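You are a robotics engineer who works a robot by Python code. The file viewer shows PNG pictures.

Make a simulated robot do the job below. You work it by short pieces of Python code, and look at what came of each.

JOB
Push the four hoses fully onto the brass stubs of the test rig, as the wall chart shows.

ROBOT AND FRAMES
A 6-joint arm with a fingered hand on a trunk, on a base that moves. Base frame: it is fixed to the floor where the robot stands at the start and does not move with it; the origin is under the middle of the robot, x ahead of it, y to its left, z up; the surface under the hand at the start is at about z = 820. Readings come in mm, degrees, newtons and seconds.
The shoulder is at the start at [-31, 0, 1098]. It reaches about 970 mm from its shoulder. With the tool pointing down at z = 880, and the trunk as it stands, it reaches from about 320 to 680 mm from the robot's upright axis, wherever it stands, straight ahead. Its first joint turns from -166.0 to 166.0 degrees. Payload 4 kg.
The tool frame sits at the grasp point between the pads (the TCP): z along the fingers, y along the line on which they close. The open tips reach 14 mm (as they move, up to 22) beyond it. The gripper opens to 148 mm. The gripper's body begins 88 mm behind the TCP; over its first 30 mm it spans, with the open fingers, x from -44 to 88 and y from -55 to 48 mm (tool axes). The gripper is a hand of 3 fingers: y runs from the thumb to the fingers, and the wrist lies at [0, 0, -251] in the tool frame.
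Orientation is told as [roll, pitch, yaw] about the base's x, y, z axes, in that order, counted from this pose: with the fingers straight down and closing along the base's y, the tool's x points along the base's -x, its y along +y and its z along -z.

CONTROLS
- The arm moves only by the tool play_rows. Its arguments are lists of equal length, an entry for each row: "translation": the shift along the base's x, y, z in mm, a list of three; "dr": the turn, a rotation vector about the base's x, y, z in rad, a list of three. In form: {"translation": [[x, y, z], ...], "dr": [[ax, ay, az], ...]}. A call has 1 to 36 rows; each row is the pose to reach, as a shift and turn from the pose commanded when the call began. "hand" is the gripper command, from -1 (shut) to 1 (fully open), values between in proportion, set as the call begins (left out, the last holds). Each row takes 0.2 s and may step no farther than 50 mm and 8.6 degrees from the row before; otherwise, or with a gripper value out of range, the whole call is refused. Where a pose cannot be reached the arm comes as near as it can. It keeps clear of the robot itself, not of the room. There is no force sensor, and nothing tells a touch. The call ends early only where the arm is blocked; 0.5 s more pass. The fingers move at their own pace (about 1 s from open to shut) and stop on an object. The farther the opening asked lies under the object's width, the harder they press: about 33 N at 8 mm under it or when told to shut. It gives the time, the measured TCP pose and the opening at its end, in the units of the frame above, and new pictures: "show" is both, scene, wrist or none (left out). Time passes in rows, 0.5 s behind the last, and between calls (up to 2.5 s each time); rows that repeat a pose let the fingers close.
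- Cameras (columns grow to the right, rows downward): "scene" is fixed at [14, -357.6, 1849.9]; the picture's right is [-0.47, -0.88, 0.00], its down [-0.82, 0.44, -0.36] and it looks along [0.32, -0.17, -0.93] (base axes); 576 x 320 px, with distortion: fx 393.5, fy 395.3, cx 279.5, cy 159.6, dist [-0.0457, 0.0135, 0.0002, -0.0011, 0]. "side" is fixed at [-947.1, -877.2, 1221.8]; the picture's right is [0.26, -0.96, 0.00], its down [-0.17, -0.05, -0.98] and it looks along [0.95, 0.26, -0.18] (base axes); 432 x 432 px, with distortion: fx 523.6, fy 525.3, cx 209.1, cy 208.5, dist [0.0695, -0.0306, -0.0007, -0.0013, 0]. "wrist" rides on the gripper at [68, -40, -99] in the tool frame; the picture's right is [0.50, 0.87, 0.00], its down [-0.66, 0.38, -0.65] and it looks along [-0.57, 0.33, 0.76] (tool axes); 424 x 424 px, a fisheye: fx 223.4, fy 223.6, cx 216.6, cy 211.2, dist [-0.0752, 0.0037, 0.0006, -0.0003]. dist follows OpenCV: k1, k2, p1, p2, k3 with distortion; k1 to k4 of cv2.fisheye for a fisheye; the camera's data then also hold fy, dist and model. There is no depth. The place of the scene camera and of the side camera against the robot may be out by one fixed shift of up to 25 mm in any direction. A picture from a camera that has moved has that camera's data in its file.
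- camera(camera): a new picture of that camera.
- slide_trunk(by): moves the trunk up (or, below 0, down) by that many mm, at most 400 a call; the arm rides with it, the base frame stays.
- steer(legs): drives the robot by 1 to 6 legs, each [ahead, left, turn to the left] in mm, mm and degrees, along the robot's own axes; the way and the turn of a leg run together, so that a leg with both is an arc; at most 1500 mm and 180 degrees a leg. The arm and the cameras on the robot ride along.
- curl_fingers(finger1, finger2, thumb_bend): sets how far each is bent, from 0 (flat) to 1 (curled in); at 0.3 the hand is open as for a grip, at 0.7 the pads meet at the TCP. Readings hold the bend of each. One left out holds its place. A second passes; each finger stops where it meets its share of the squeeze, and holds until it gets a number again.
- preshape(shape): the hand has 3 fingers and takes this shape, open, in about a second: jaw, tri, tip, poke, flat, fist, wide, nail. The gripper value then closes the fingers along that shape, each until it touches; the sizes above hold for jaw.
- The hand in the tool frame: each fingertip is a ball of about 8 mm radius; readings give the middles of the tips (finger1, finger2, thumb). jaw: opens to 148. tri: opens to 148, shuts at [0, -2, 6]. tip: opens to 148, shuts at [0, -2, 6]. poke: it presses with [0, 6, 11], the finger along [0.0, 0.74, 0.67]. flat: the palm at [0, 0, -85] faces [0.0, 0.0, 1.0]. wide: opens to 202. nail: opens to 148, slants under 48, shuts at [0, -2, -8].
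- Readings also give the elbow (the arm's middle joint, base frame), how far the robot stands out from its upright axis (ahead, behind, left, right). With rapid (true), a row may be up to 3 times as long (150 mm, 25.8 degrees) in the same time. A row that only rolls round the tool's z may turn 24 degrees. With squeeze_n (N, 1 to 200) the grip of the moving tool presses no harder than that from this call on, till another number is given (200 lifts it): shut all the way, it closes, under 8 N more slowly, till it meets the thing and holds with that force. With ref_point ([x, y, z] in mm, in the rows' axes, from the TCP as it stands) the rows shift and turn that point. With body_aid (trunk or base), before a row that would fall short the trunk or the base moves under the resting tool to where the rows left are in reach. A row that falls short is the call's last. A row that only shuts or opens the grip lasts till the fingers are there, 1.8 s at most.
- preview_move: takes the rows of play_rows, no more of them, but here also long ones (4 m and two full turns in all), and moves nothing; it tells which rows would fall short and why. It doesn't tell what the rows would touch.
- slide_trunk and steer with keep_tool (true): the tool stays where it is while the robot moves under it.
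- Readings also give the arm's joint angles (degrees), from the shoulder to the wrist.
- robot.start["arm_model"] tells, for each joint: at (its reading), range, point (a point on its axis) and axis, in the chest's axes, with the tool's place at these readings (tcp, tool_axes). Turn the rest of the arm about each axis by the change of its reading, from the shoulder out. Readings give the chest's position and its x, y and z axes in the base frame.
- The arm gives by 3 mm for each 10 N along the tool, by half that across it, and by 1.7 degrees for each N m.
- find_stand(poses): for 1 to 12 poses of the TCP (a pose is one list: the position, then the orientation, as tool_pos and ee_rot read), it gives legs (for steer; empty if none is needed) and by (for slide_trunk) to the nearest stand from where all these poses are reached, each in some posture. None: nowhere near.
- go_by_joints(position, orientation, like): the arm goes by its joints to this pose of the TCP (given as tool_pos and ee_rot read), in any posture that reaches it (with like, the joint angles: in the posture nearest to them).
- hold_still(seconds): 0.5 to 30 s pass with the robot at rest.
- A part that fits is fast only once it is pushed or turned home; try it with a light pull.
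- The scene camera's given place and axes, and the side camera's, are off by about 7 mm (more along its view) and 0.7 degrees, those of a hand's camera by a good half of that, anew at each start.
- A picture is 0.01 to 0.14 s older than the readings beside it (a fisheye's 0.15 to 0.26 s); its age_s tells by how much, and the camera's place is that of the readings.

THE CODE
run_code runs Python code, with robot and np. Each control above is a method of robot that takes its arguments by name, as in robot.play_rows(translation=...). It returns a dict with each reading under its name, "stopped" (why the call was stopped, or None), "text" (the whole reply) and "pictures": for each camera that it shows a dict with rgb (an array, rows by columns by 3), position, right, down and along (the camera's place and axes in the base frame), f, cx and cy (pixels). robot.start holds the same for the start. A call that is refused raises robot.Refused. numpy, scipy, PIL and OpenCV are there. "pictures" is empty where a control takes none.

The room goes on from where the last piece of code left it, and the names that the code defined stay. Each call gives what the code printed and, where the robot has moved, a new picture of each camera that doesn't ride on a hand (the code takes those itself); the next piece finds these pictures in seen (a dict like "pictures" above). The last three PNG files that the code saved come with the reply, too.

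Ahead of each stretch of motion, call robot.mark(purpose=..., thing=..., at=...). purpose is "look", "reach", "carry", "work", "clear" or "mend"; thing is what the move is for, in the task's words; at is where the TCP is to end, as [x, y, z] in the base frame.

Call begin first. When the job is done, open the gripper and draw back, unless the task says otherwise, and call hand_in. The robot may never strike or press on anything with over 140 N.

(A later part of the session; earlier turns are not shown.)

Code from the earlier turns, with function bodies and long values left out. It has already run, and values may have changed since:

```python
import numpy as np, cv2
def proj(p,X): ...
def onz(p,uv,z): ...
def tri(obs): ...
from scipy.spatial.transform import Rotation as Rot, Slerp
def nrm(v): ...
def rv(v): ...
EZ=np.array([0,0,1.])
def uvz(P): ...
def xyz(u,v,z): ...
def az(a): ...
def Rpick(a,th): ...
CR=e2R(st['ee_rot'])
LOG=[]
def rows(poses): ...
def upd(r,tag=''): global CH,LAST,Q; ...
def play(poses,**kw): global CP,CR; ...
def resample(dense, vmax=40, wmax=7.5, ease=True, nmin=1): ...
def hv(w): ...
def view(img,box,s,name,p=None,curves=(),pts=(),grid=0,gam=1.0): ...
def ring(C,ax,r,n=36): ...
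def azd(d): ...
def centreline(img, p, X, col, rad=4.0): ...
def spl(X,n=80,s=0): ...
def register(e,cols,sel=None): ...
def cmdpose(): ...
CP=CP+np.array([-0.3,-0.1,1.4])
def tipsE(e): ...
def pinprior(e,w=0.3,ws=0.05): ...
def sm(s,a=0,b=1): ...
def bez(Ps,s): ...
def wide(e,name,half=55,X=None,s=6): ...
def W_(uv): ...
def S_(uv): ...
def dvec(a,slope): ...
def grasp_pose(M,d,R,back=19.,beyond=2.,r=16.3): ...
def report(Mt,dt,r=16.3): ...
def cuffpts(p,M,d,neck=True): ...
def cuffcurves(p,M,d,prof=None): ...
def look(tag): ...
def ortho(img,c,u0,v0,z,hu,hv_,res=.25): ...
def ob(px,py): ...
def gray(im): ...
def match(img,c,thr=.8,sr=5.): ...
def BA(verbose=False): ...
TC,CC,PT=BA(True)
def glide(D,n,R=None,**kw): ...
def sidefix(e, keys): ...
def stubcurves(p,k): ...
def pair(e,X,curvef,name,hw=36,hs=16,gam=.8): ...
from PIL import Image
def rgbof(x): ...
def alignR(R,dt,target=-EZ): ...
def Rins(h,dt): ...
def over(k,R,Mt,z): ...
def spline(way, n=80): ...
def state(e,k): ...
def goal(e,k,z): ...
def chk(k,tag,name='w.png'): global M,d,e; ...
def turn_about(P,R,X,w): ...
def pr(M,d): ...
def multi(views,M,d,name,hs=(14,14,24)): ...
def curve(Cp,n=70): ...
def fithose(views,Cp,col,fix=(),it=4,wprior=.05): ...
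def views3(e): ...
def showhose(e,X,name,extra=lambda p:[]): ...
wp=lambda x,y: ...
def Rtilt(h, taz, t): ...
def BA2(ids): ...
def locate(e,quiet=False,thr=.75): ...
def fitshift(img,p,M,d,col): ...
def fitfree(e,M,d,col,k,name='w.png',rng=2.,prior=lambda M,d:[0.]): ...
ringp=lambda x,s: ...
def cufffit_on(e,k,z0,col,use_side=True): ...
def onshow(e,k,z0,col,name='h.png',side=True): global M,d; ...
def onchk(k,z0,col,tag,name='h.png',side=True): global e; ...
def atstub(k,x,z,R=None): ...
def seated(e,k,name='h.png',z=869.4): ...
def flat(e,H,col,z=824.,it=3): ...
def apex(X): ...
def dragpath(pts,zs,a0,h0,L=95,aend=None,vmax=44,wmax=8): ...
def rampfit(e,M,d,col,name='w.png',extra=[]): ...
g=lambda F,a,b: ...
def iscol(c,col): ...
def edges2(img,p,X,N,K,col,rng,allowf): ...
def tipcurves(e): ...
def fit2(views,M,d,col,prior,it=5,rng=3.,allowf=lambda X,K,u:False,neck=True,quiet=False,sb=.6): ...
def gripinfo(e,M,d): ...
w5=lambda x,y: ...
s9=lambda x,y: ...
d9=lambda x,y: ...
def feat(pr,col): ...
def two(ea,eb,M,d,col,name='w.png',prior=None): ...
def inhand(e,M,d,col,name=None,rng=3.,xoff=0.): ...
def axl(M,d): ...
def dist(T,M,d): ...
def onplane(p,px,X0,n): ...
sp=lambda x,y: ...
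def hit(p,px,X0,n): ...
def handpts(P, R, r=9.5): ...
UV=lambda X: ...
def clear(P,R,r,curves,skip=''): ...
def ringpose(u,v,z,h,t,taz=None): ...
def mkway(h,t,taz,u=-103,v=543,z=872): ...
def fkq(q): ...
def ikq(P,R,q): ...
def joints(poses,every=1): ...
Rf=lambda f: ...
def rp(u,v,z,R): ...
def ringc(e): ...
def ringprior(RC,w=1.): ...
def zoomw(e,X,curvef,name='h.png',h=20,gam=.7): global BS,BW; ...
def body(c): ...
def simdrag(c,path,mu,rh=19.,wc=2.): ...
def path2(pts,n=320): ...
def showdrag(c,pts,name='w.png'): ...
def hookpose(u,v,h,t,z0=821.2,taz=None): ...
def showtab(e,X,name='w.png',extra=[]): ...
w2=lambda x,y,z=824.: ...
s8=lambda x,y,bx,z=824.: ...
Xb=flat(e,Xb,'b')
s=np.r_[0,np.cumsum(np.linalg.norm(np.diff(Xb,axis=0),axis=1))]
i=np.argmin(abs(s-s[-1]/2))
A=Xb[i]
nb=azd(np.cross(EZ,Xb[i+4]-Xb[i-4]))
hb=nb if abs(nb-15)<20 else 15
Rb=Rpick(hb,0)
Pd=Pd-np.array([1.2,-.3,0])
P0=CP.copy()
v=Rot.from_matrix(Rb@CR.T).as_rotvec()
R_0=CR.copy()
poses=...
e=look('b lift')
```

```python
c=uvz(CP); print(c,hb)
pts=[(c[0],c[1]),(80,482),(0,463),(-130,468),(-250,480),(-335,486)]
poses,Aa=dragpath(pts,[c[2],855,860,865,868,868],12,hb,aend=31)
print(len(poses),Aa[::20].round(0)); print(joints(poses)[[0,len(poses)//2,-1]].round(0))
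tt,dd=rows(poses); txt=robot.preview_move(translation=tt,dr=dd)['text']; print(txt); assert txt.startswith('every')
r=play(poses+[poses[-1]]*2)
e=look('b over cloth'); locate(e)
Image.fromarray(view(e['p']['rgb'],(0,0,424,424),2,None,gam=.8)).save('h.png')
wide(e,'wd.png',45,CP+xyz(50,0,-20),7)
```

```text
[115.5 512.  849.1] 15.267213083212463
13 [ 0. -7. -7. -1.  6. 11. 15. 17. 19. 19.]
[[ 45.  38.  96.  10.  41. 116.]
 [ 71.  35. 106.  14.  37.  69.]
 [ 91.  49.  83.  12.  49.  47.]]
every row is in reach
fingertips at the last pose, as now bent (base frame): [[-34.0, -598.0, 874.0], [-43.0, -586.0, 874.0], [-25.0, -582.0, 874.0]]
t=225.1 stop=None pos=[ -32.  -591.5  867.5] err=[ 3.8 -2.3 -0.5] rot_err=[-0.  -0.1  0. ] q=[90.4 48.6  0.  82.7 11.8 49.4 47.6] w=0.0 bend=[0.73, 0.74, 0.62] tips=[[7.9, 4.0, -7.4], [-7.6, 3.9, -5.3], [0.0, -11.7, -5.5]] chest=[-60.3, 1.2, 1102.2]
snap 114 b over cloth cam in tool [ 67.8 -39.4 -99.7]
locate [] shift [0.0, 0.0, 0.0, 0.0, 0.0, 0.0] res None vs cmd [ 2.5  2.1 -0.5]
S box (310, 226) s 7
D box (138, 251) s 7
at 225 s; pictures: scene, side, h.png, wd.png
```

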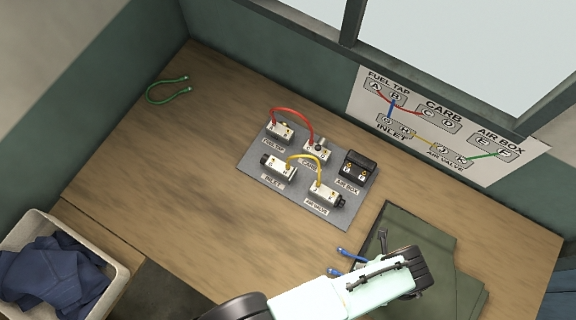

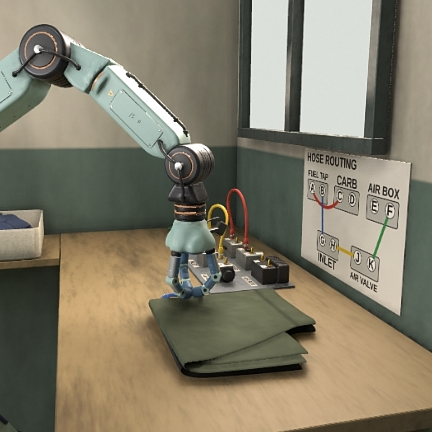

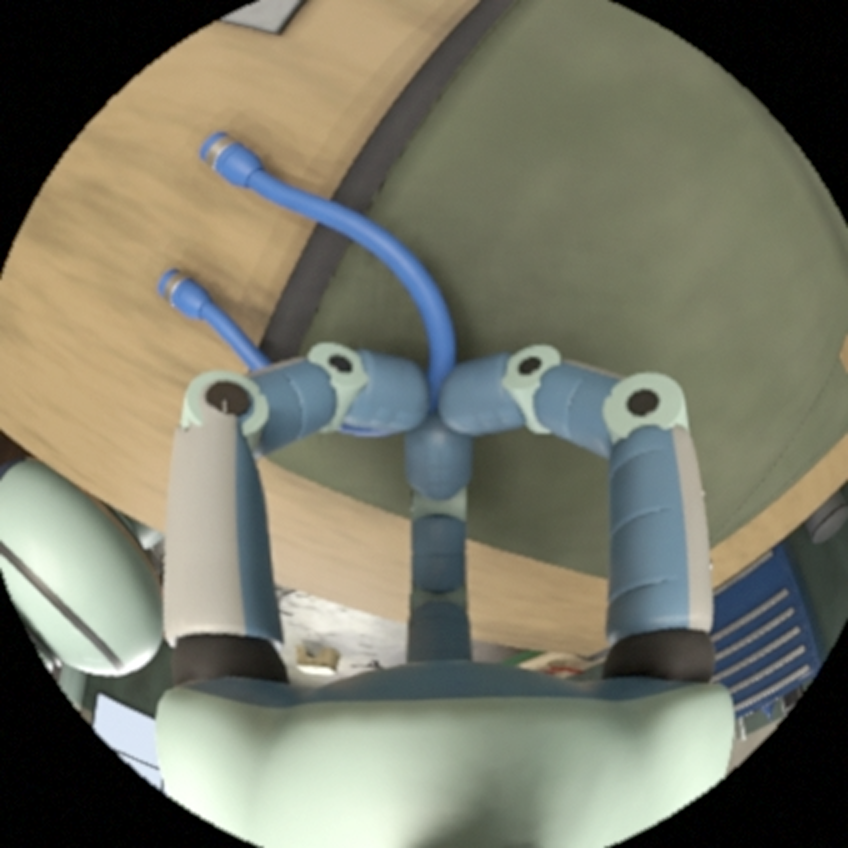

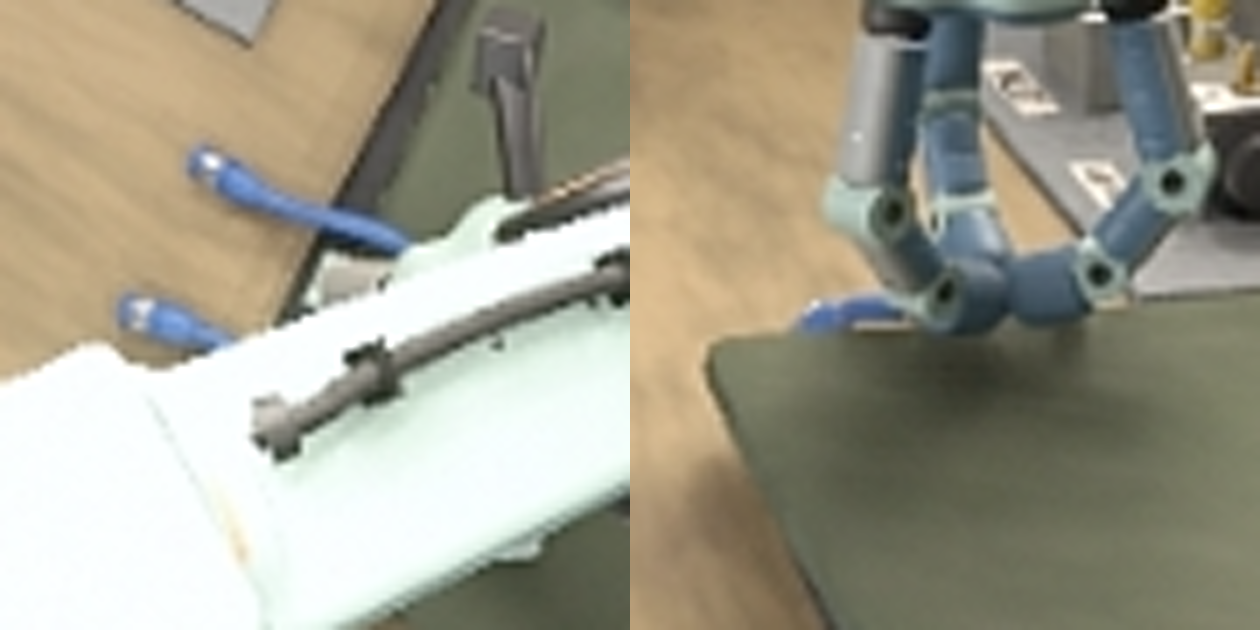

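```python
s7=lambda x,y,bx:np.array([bx[0]+(x+.5)/7-.5,bx[1]+(y+.5)/7-.5])
w2p=lambda x,y:np.array([(x+.5)/2-.5,(y+.5)/2-.5])
bS=(310,226)
for nm,a,b in (('rear band',(219,152),(208,165)),('rear neck',(255,178),(258,200)),('front band',(175,288),(143,315)),('front neck',(205,310),(195,338))):
    X,res=tri([(e['cam'],w2p(*a)),(CC['S'],s7(*b,bS))]); print(nm,uvz(X),res)
for q in ((345,225),(290,345),(420,110)):
    print('top edge',uvz(onz(e['cam'],w2p(q[0]+18,q[1]),848)))
print('lower edge',uvz(onz(e['cam'],w2p(263,340),822)),uvz(onz(e['cam'],w2p(335,195),822)))
for i in (85,86,87,88):
    l=LOG[i]; print(l['tag'],uvz(l['CP']).round(1),np.degrees(np.arccos(-l['CR'][2,2])))
```

```text
rear band [-229.3  514.8  832.2] [array([-0.6, -1.6]), array([0.2, 0.6])]
rear neck [-249.3  512.7  839. ] [array([-0.2, -0.3]), array([0.1, 0.1])]
front band [-233.4  457.8  832.4] [array([-0.1, -0.1]), array([0. , 0.1])]
front neck [-251.8  459.6  839.4] [array([0.4, 0.5]), array([-0.1, -0.2])]
top edge [-288.2  517.   848. ]
top edge [-292.3  472.   848. ]
top edge [-286.7  557.2  848. ]
lower edge [-275.7  446.7  822. ] [-274.4  513.9  822. ]
y grip2 [-257.9  493.5  836.8] 7.000000000000024
y at3 [-246.4  493.5  838.8] 10.999999999999927
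y grip3 [-246.4  493.5  838.8] 10.999999999999927
y lift3 [-240.4  493.5  863.8] 10.999999999999927
at 225 s; pictures: none, as the robot has not moved
```

```python
robot.mark(purpose='carry',thing='blue hose',at=xyz(-346,486,881).tolist())
r=play([(CP+xyz(*q),CR) for q in ((-4,0,2),(-9,0,8),(-11,0,13))])
r=robot.preshape(shape='tri'); upd(r)
e=look('b ramp'); locate(e)
Image.fromarray(view(e['p']['rgb'],(0,0,424,424),2,None,gam=.8)).save('h.png')
wide(e,'wd.png',45,xyz(-285,486,848),7)
```

```text
t=226.0 stop=None pos=[ -43.6 -595.9  879.4] err=[ 1.6 -1.  -1.6] rot_err=[-0.1 -0.1  0. ] q=[91.7 48.2  0.  81.4 11.4 51.2 46.8] w=0.0 bend=[0.73, 0.74, 0.62] tips=[[7.9, 4.0, -7.4], [-7.6, 3.9, -5.3], [0.0, -11.7, -5.5]] chest=[-60.5, 1.3, 1102.2]
t=226.9 stop=None pos=[ -44.  -595.7  879. ] err=[ 1.2 -0.8 -2. ] rot_err=[-0.1 -0.1  0. ] q=[91.8 48.2  0.  81.4 11.4 51.1 46.8] w=138.9 bend=[0.32, 0.33, 0.33] tips=[[67.3, 38.7, 7.9], [-66.0, 38.1, 8.2], [0.1, -76.4, 6.6]] chest=[-60.4, 1.2, 1102.2]
snap 115 b ramp cam in tool [ 67.9 -39.7 -99.7]
locate [] shift [0.0, 0.0, 0.0, 0.0, 0.0, 0.0] res None vs cmd [ 0.7 -0.4 -1.7]
S box (310, 226) s 7
D box (138, 251) s 7
at 227 s; pictures: scene, side, h.png, wd.png
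```

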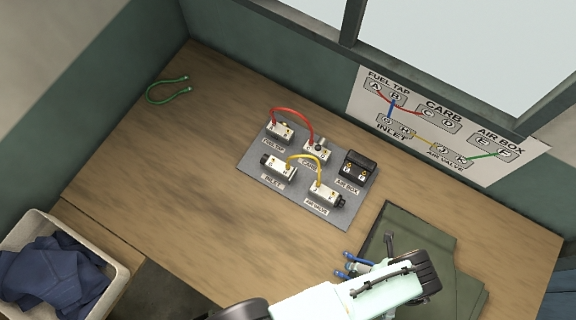

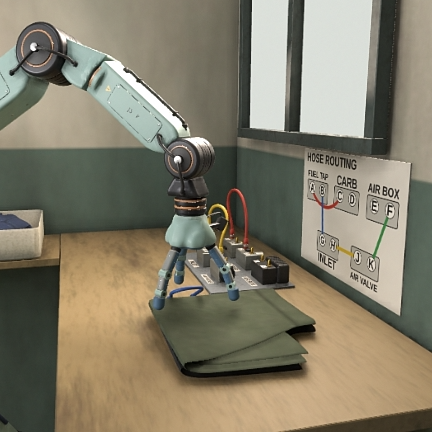

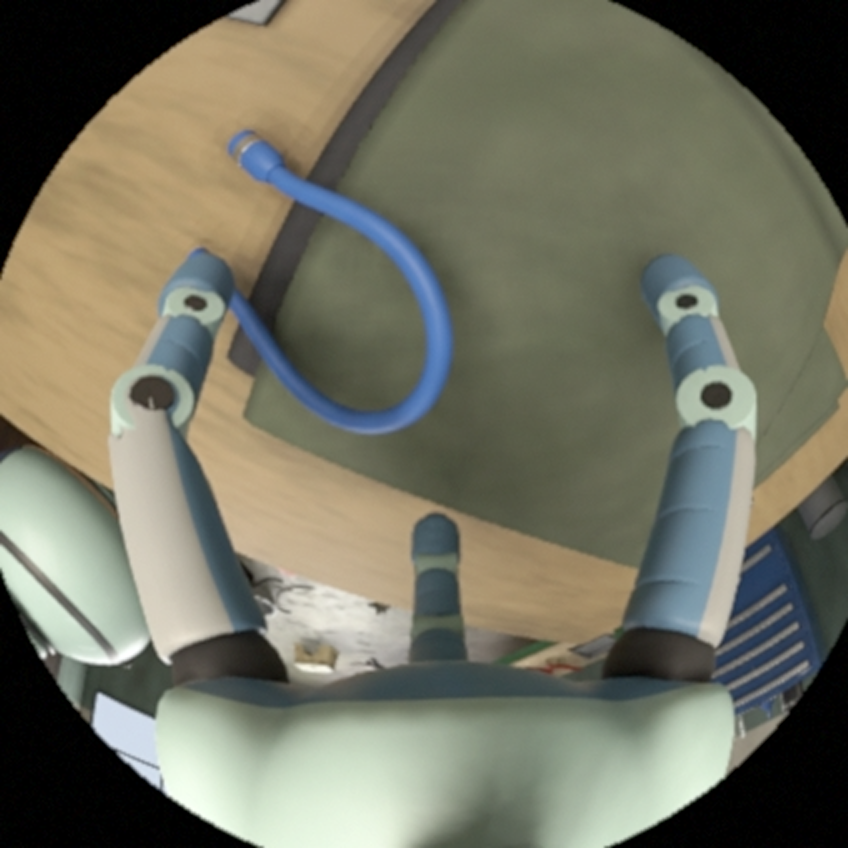

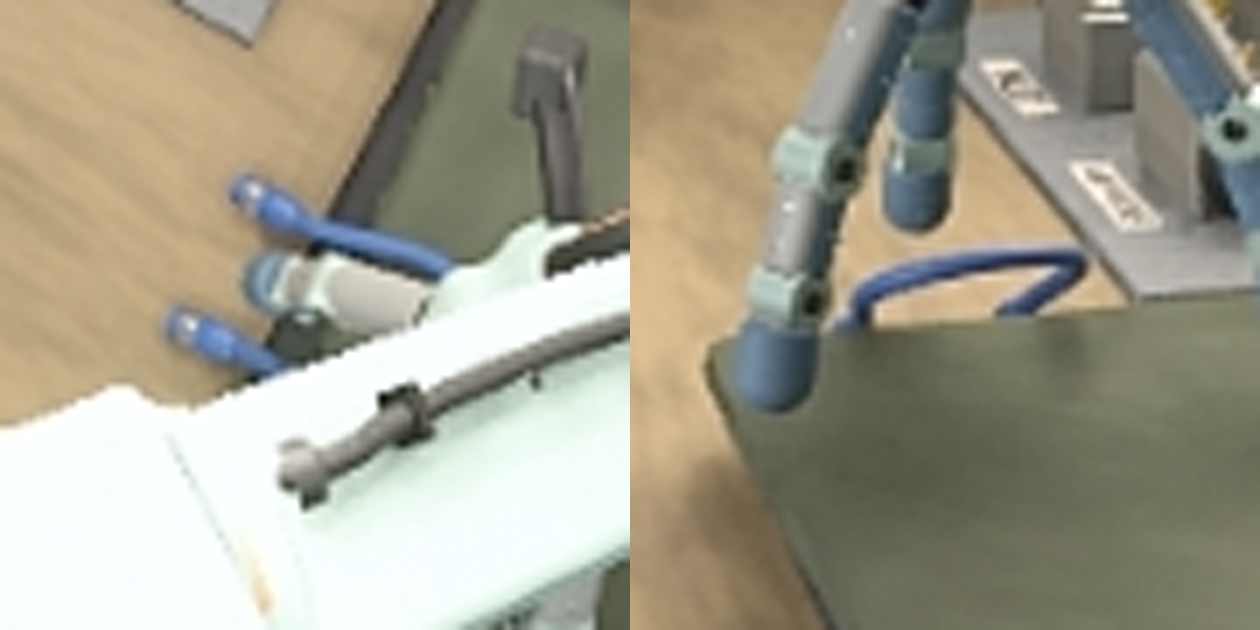

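```python
Mr=onz(CC['S'],s7(238,187,bS),825); Nr,res=tri([(e['cam'],w2p(275,175)),(CC['S'],s7(303,220,bS))]); print(uvz(Mr),uvz(Nr),res)
Mr,dr_=rampfit(e,Mr,nrm(Mr-Nr),'b',name='h.png')
Mf=onz(CC['S'],s7(174,321,bS),825); Nf=onz(CC['S'],s7(241,352,bS),Nr[2]); df=nrm(Mf-Nf); print(uvz(Mf),uvz(Nf),azd(df),np.degrees(np.arcsin(-df[2])))
for i in (84,86):
    l=LOG[i]; print(l['tag'],uvz(l['CP']).round(1),l['tips'].round(1).tolist())
```

```text
[-241.8  515.8  825. ] [-266.2  512.9  846.5] [array([-0.7, -1.2]), array([0.2, 0.4])]
fit2: [{'sil': 26, 'neck': 0, 'mouth': 3, 'b1': 5, 'b2': 0}, {'sil': 19, 'neck': 0, 'mouth': 0, 'b1': 0, 'b2': 11}] bias [-0.2 -0.2] rms 0.36
mouth [-245.6  513.1  829. ] az 32.0 slope 43.2
[-244.2  462.7  825. ] [-267.7  462.6  846.5] 30.757633474802343 42.55624211812667
y at2 [-255.7  494.7  839. ] [[15.3, 6.7, 5.5], [-15.9, 8.3, 5.9], [-0.3, -19.6, 6.3]]
y at3 [-246.4  493.5  838.8] [[17.1, 9.7, 5.4], [-18.0, 10.1, 5.8], [0.4, -20.2, 5.7]]
at 227 s; pictures: h.png
```

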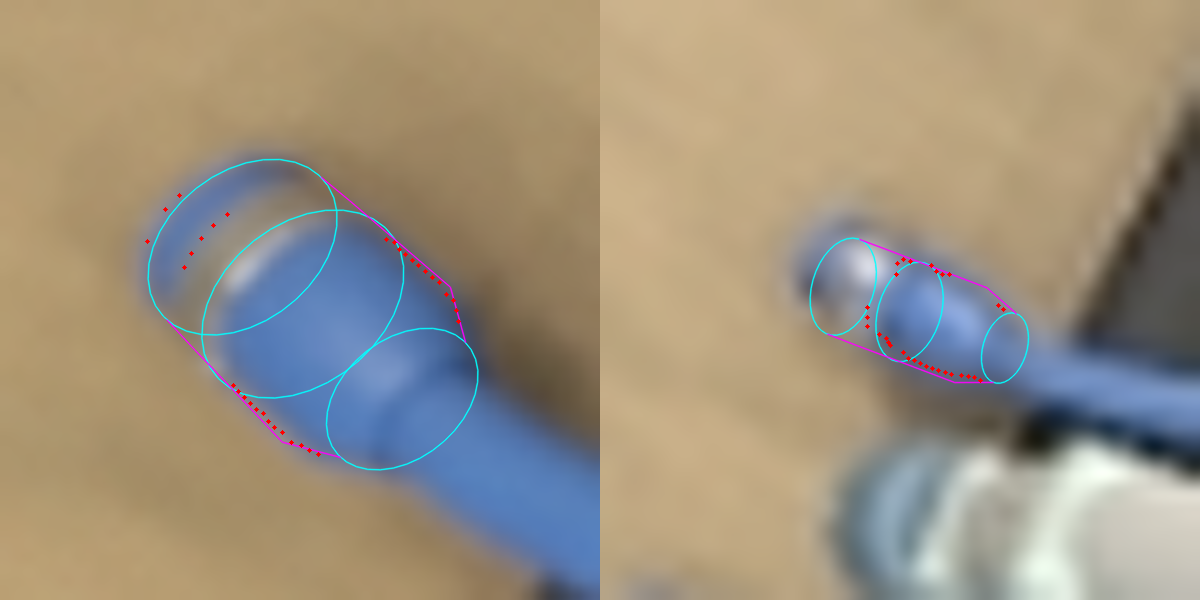

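```python
Mf=xyz(-245,461,825); df=dvec(30,38); print(df)
Rg=Rpick(30,10); Pg=grasp_pose(Mf,df,Rg,back=21,beyond=2.8); print(uvz(Pg))
Pp=Pg+np.array([0,0,34.])+xyz(3,0,0)
way=[(CP,CR),(xyz(-328,482,902),Rpick(31,2)),(xyz(-285,469,903),Rpick(30,7)),(Pp,Rg)]
poses=resample(spline(way),vmax=28,wmax=7)
print([uvz(P).round(0).tolist() for P,R in poses])
robot.mark(purpose='reach',thing='cuff of the blue hose',at=Pg.tolist())
r=play(poses+[poses[-1]]*2,hand=hv(24),squeeze_n=20)
e=look('b pre'); locate(e)
M,d=rampfit(e,Mf,df,'b')
Image.fromarray(view(e['p']['rgb'],(0,0,424,424),2,None,gam=.8)).save('h.png')
```

```text
[ 0.7  0.4 -0.6]
[-256.4  460.8  843.4]
[[-342.0, 485.0, 888.0], [-331.0, 483.0, 900.0], [-311.0, 477.0, 907.0], [-290.0, 470.0, 905.0], [-271.0, 465.0, 894.0], [-259.0, 462.0, 883.0], [-253.0, 461.0, 877.0]]
t=229.4 stop=None pos=[  20.8 -526.   876.8] err=[-0.3 -0.6 -0.6] rot_err=[-0.2  0.3 -0. ] q=[88.9 42.4  0.  93.9 22.8 50.7 45.1] w=26.8 bend=[0.66, 0.66, 0.61] tips=[[13.6, 7.9, 5.0], [-13.9, 7.4, 5.3], [0.0, -21.7, 5.2]] chest=[-60.4, 1.2, 1102.2]
snap 116 b pre cam in tool [ 68.9 -40.  -98.6]
locate [] shift [0.0, 0.0, 0.0, 0.0, 0.0, 0.0] res None vs cmd [-0.1 -0.9 -1.2]
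fit2: [{'sil': 15, 'neck': 0, 'mouth': 13, 'b1': 8, 'b2': 7}, {'sil': 0, 'neck': 0, 'mouth': 0, 'b1': 0, 'b2': 0}] bias [-0.1  0. ] rms 0.09
mouth [-245.1  459.9  824.2] az 37.6 slope 36.0
at 229 s; pictures: scene, side, w.png, h.png
```

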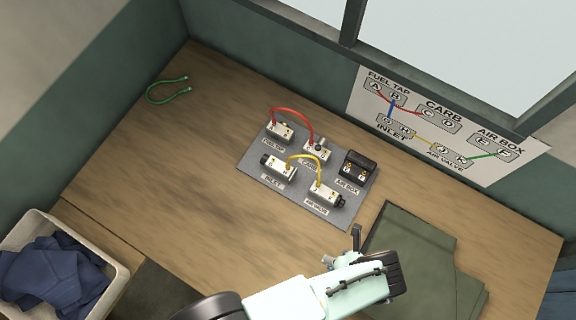

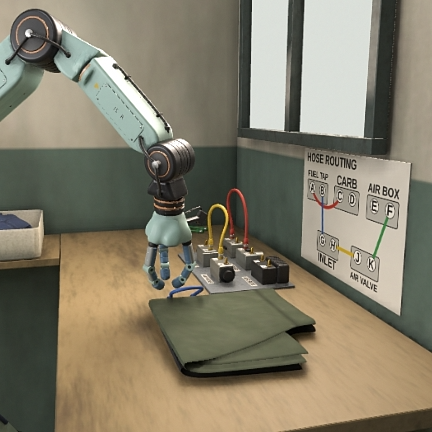

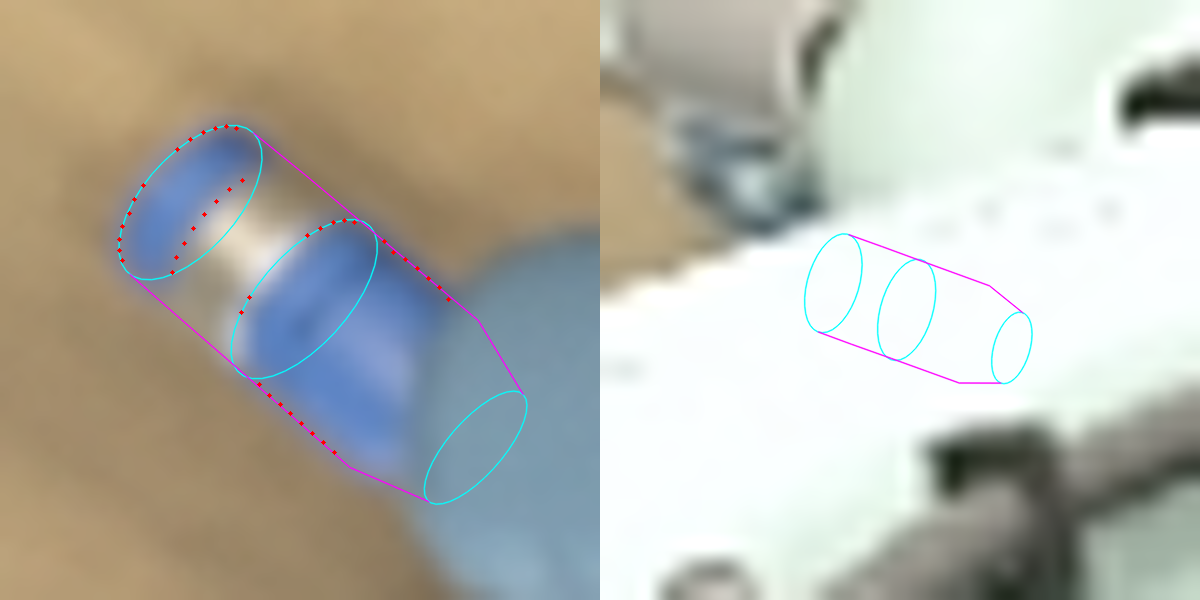

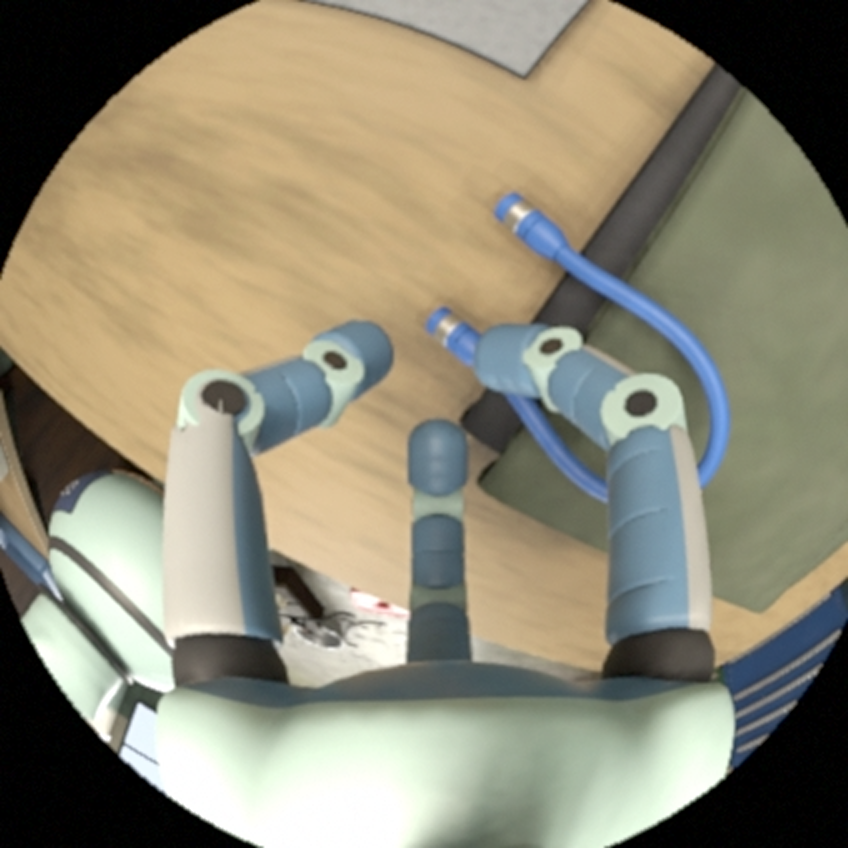

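```python
eR=LOG[115]
pr=lambda M,d:[(M[2]-6.2*np.sqrt(1-d[2]**2)-819.2)/1.]
M,d,E=fit2([(e['p']['rgb'],e['cam']),(eR['S']['rgb'],CC['S'])],M,d,'b',pr,rng=2.,neck=False); print(uvz(M),azd(d),np.degrees(np.arcsin(-d[2])))
Mr2,dr2,E=fit2([(e['p']['rgb'],e['cam']),(eR['p']['rgb'],eR['cam'])],xyz(-243,514,825),dvec(30,37),'b',lambda M,d:[0.],rng=3.,neck=True); print('rear',uvz(Mr2),azd(dr2),np.degrees(np.arcsin(-dr2[2])))
ims=[]
for img,p,Mx,dx,h in ((eR['S']['rgb'],CC['S'],M,d,15),(e['p']['rgb'],e['cam'],Mr2,dr2,25),(eR['p']['rgb'],eR['cam'],Mr2,dr2,25)):
    u=proj(p,Mx-12*dx); box=(int(u[0])-h,int(u[1])-h,int(u[0])+h,int(u[1])+h); ims.append(view(img,box,600//(2*h),None,p,cuffcurves(p,Mx,dx),gam=.8))
Image.fromarray(np.hstack(ims)).save('w.png')
```

```text
fit2: [{'sil': 12, 'neck': 0, 'mouth': 11, 'b1': 7, 'b2': 7}, {'sil': 20, 'neck': 0, 'mouth': 0, 'b1': 0, 'b2': 11}] bias [-0.2 -0.1] rms 0.13
[-244.8  461.4  827.8] 37.89028348519066 35.865374384707756
fit2: [{'sil': 26, 'neck': 6, 'mouth': 14, 'b1': 8, 'b2': 3}, {'sil': 26, 'neck': 6, 'mouth': 0, 'b1': 5, 'b2': 0}] bias [-0.1 -0.1] rms 0.41
rear [-243.5  513.2  826. ] 28.52600267572241 40.20034271915767
at 229 s; pictures: w.png
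```

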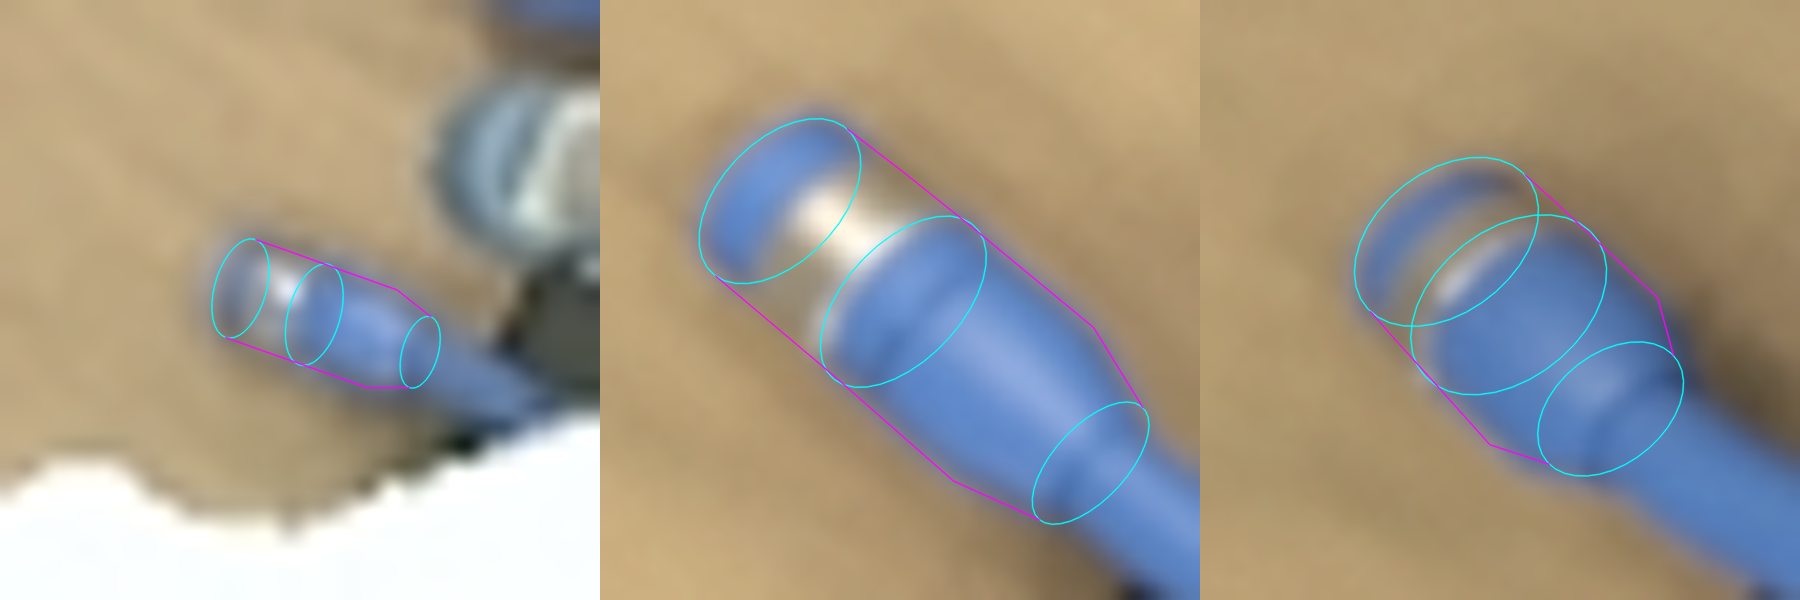

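```python
Mf=xyz(-245,460.2,824.8); df=dvec(37,36)
Rg=Rpick(36,10); Pg=grasp_pose(Mf,df,Rg,back=21,beyond=2.8)-xyz(-.1,-.3,-.8); print(uvz(Pg))
way=[(CP,CR),(Pg+xyz(1.5,0,16),Rg),(Pg,Rg)]
poses=resample(spline(way),vmax=12,wmax=4)
r=play(poses+[poses[-1]]*2,hand=hv(28))
eP=e
e=look('b at'); locate(e)
M,d,E=fit2([(e['p']['rgb'],e['cam']),(eP['p']['rgb'],eP['cam'])],Mf,df,'b',pr,rng=3.,neck=False); print(uvz(M),azd(d),np.degrees(np.arcsin(-d[2])))
Mt=e['R'].T@(Mf-e['P']); dt=e['R'].T@df; gripinfo(e,Mt,dt); gripinfo(e,e['R'].T@(M-e['P']),e['R'].T@d)
Image.fromarray(view(e['p']['rgb'],(165,130,275,240),8,None,e['cam'],cuffcurves(e['cam'],M,d),gam=.8)).save('h.png')
```

```text
[-256.5  461.8  843.4]
t=231.3 stop=None pos=[  19.9 -527.2  845.1] err=[1.  0.7 1.7] rot_err=[ 0.   0.1 -0.1] q=[88.3 46.3  0.  92.7 22.7 49.  39.2] w=28.1 bend=[0.63, 0.63, 0.62] tips=[[19.1, 11.7, 5.9], [-17.8, 10.1, 5.8], [-0.5, -22.4, 6.3]] chest=[-60.3, 1.3, 1102.2]
snap 117 b at cam in tool [ 68.2 -38.6 -99.2]
locate [] shift [0.0, 0.0, 0.0, 0.0, 0.0, 0.0] res None vs cmd [ 1.2 -1.9  1.1]
fit2: [{'sil': 23, 'neck': 0, 'mouth': 14, 'b1': 8, 'b2': 5}, {'sil': 8, 'neck': 0, 'mouth': 9, 'b1': 7, 'b2': 5}] bias [-0.3 -0.1] rms 0.23
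[-244.7  461.8  829.9] 39.433009714995876 38.01041085753423
mouth [1.3, -6.7, 21.2] phi 44.1 side -0.8 back 23.3 beyond 2.0 x 0.9| thumb back -0.2 dist 21.7
mouth [2.9, -7.8, 16.2] phi 42.0 side -2.7 back 20.1 beyond 6.9 x 3.2| thumb back -2.6 dist 17.8
at 231 s; pictures: scene, side, h.png
```

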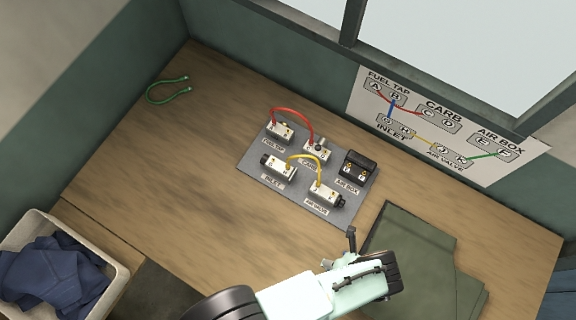

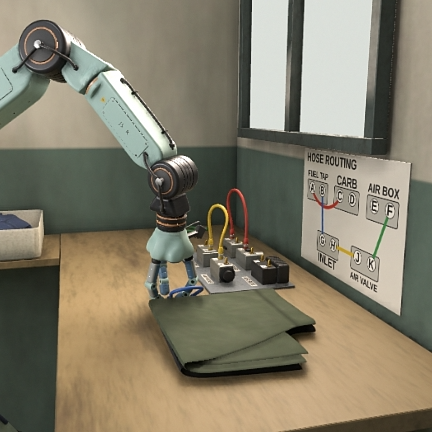

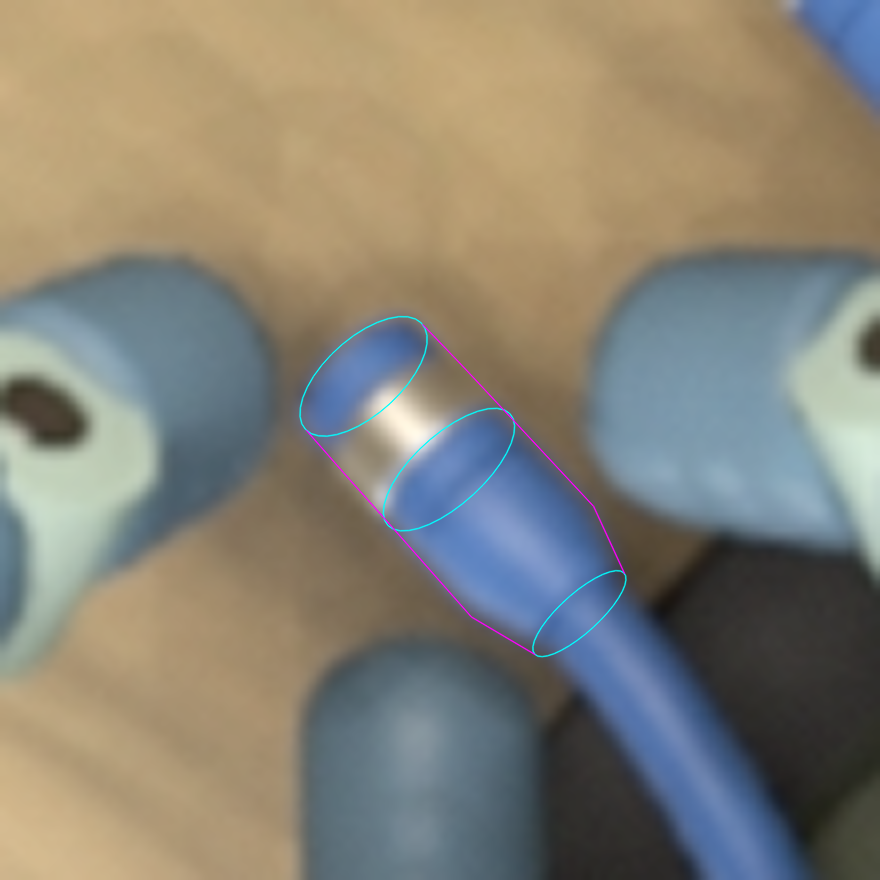

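```python
M,d,E=fit2([(e['p']['rgb'],e['cam'])],Mf,df,'b',lambda M,d:[(M[2]-6.2*np.sqrt(1-d[2]**2)-819.5)/.2]*3+[(d[2]+np.sin(np.radians(37)))/.03],rng=3.,neck=False); print(uvz(M),azd(d),np.degrees(np.arcsin(-d[2])))
Mt=e['R'].T@(M-e['P']); dt=e['R'].T@d; gripinfo(e,Mt,dt)
Image.fromarray(np.hstack([view(e['p']['rgb'],(165,130,275,240),6,None,e['cam'],cuffcurves(e['cam'],M,d),gam=.8),view(LOG[86]['p']['rgb'],(165,130,275,240),6,None,gam=.8)])).save('h.png')
```

```text
fit2: [{'sil': 26, 'neck': 0, 'mouth': 14, 'b1': 9, 'b2': 5}] bias [0.] rms 0.13
[-245.5  458.7  824.5] 39.622353113728195 36.823402941729775
mouth [-0.3, -6.3, 21.4] phi 43.2 side -2.9 back 23.2 beyond 1.8 x 0.2| thumb back -0.0 dist 22.1
at 231 s; pictures: h.png
```

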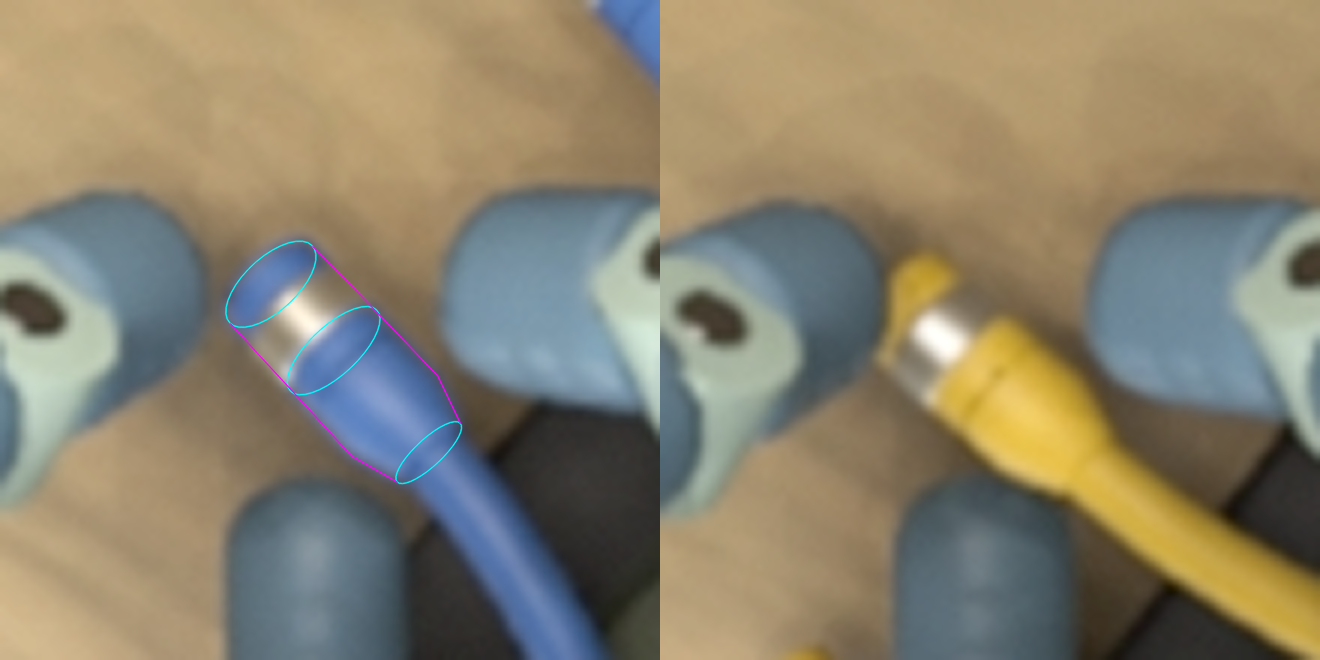

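```python
D=az(37)*-1.3+np.array([0,0,-2.7])
r=play([(CP+D,CR)]*2,squeeze_n=20)
e=look('b at2'); locate(e)
Mt=e['R'].T@(M-e['P']); dt=e['R'].T@d; gripinfo(e,Mt,dt)
r=robot.curl_fingers(finger1=.72,finger2=.72,thumb_bend=.68); upd(r)
e=look('b grip'); locate(e)
Mt,dt=inhand(e,Mt,dt,'b',name='h.png')
```

```text
t=232.2 stop=None pos=[  19.  -528.1  842.6] err=[1.2 0.6 1.9] rot_err=[ 0.1  0.2 -0.1] q=[88.3 46.6  0.  92.2 22.5 49.1 39.4] w=28.7 bend=[0.63, 0.64, 0.62] tips=[[19.1, 11.7, 5.9], [-19.4, 7.5, 4.5], [-0.5, -22.4, 6.3]] chest=[-60.2, 1.7, 1102.2]
snap 118 b at2 cam in tool [  68.3  -40.5 -100.8]
locate [] shift [0.0, 0.0, 0.0, 0.0, 0.0, 0.0] res None vs cmd [ 1.7 -1.5  2.6]
mouth [-0.9, -7.3, 20.4] phi 43.3 side -2.9 back 22.7 beyond 1.9 x 0.4| thumb back -0.0 dist 20.6
t=233.3 stop=None pos=[  19.2 -528.7  842.4] err=[1.4 0.  1.7] rot_err=[ 0.   0.1 -0.1] q=[88.4 46.6  0.  92.3 22.8 49.  39. ] w=4.3 bend=[0.67, 0.65, 0.68] tips=[[9.5, 6.4, 6.7], [-13.6, 7.7, 8.7], [0.3, -9.9, 5.4]] chest=[-60.3, 1.5, 1102.2]
snap 119 b grip cam in tool [  68.5  -40.  -100.9]
locate [] shift [0.0, 0.0, 0.0, 0.0, 0.0, 0.0] res None vs cmd [ 1.4 -0.8  2.3]
fit2: [{'sil': 12, 'neck': 4, 'mouth': 0, 'b1': 0, 'b2': 2}] bias [-0.1] rms 0.12
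mouth [-1.4, -7.0, 20.1] phi 46.2 side 2.0 back 18.7 beyond 0.7 x -0.0| thumb back 8.0 dist 12.8
at 233 s; pictures: scene, side, h.png
```

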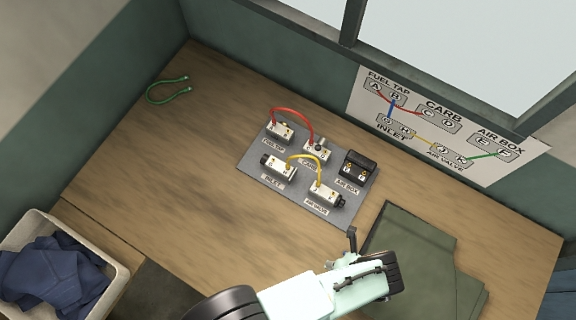

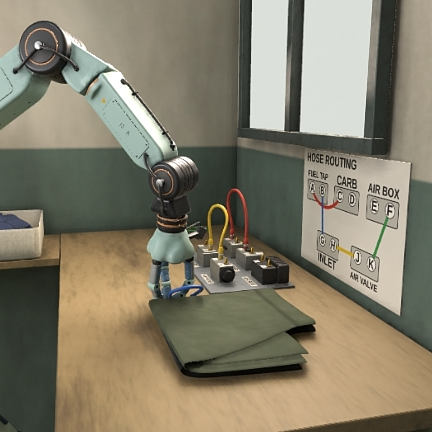

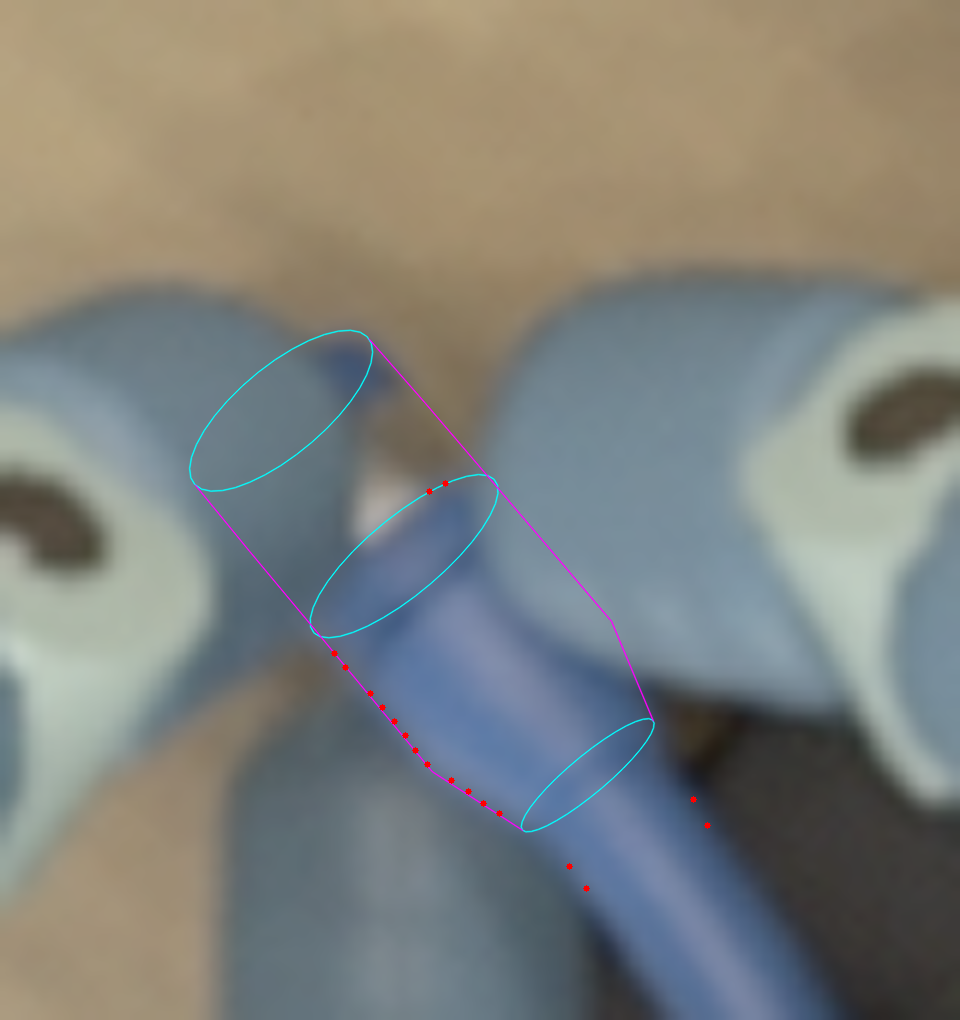

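```python
robot.mark(purpose='carry',thing='blue hose to stub G',at=(PT['G']+[0,0,28]).tolist())
r=play([(CP+xyz(z*.3,0,z),CR) for z in (5,13,21,26,26,26)])
e=look('b lift2'); locate(e)
Mt,dt=inhand(e,Mt,dt,'b',name='h.png')
Image.fromarray(view(e['p']['rgb'],(0,0,424,424),2,None,gam=.8)).save('w.png')
```

```text
t=234.6 stop=None pos=[  25.3 -523.6  867.7] err=[0.8 1.1 1. ] rot_err=[ 0.1  0.2 -0.1] q=[88.1 43.6  0.  93.2 22.1 50.9 40.3] w=4.2 bend=[0.69, 0.64, 0.68] tips=[[9.1, 3.8, 5.6], [-13.4, 8.2, 11.0], [0.0, -13.7, 6.4]] chest=[-60.4, 1.1, 1102.2]
snap 120 b lift2 cam in tool [ 68.9 -38.5 -98.7]
locate [] shift [0.0, 0.0, 0.0, 0.0, 0.0, 0.0] res None vs cmd [ 0.8 -1.5  0.4]
fit2: [{'sil': 8, 'neck': 5, 'mouth': 0, 'b1': 0, 'b2': 1}] bias [-0.1] rms 0.11
mouth [-1.7, -12.0, 17.5] phi 55.3 side 1.2 back 20.0 beyond 2.7 x -0.0| thumb back 4.9 dist 10.3
at 235 s; pictures: scene, side, h.png, w.png
```

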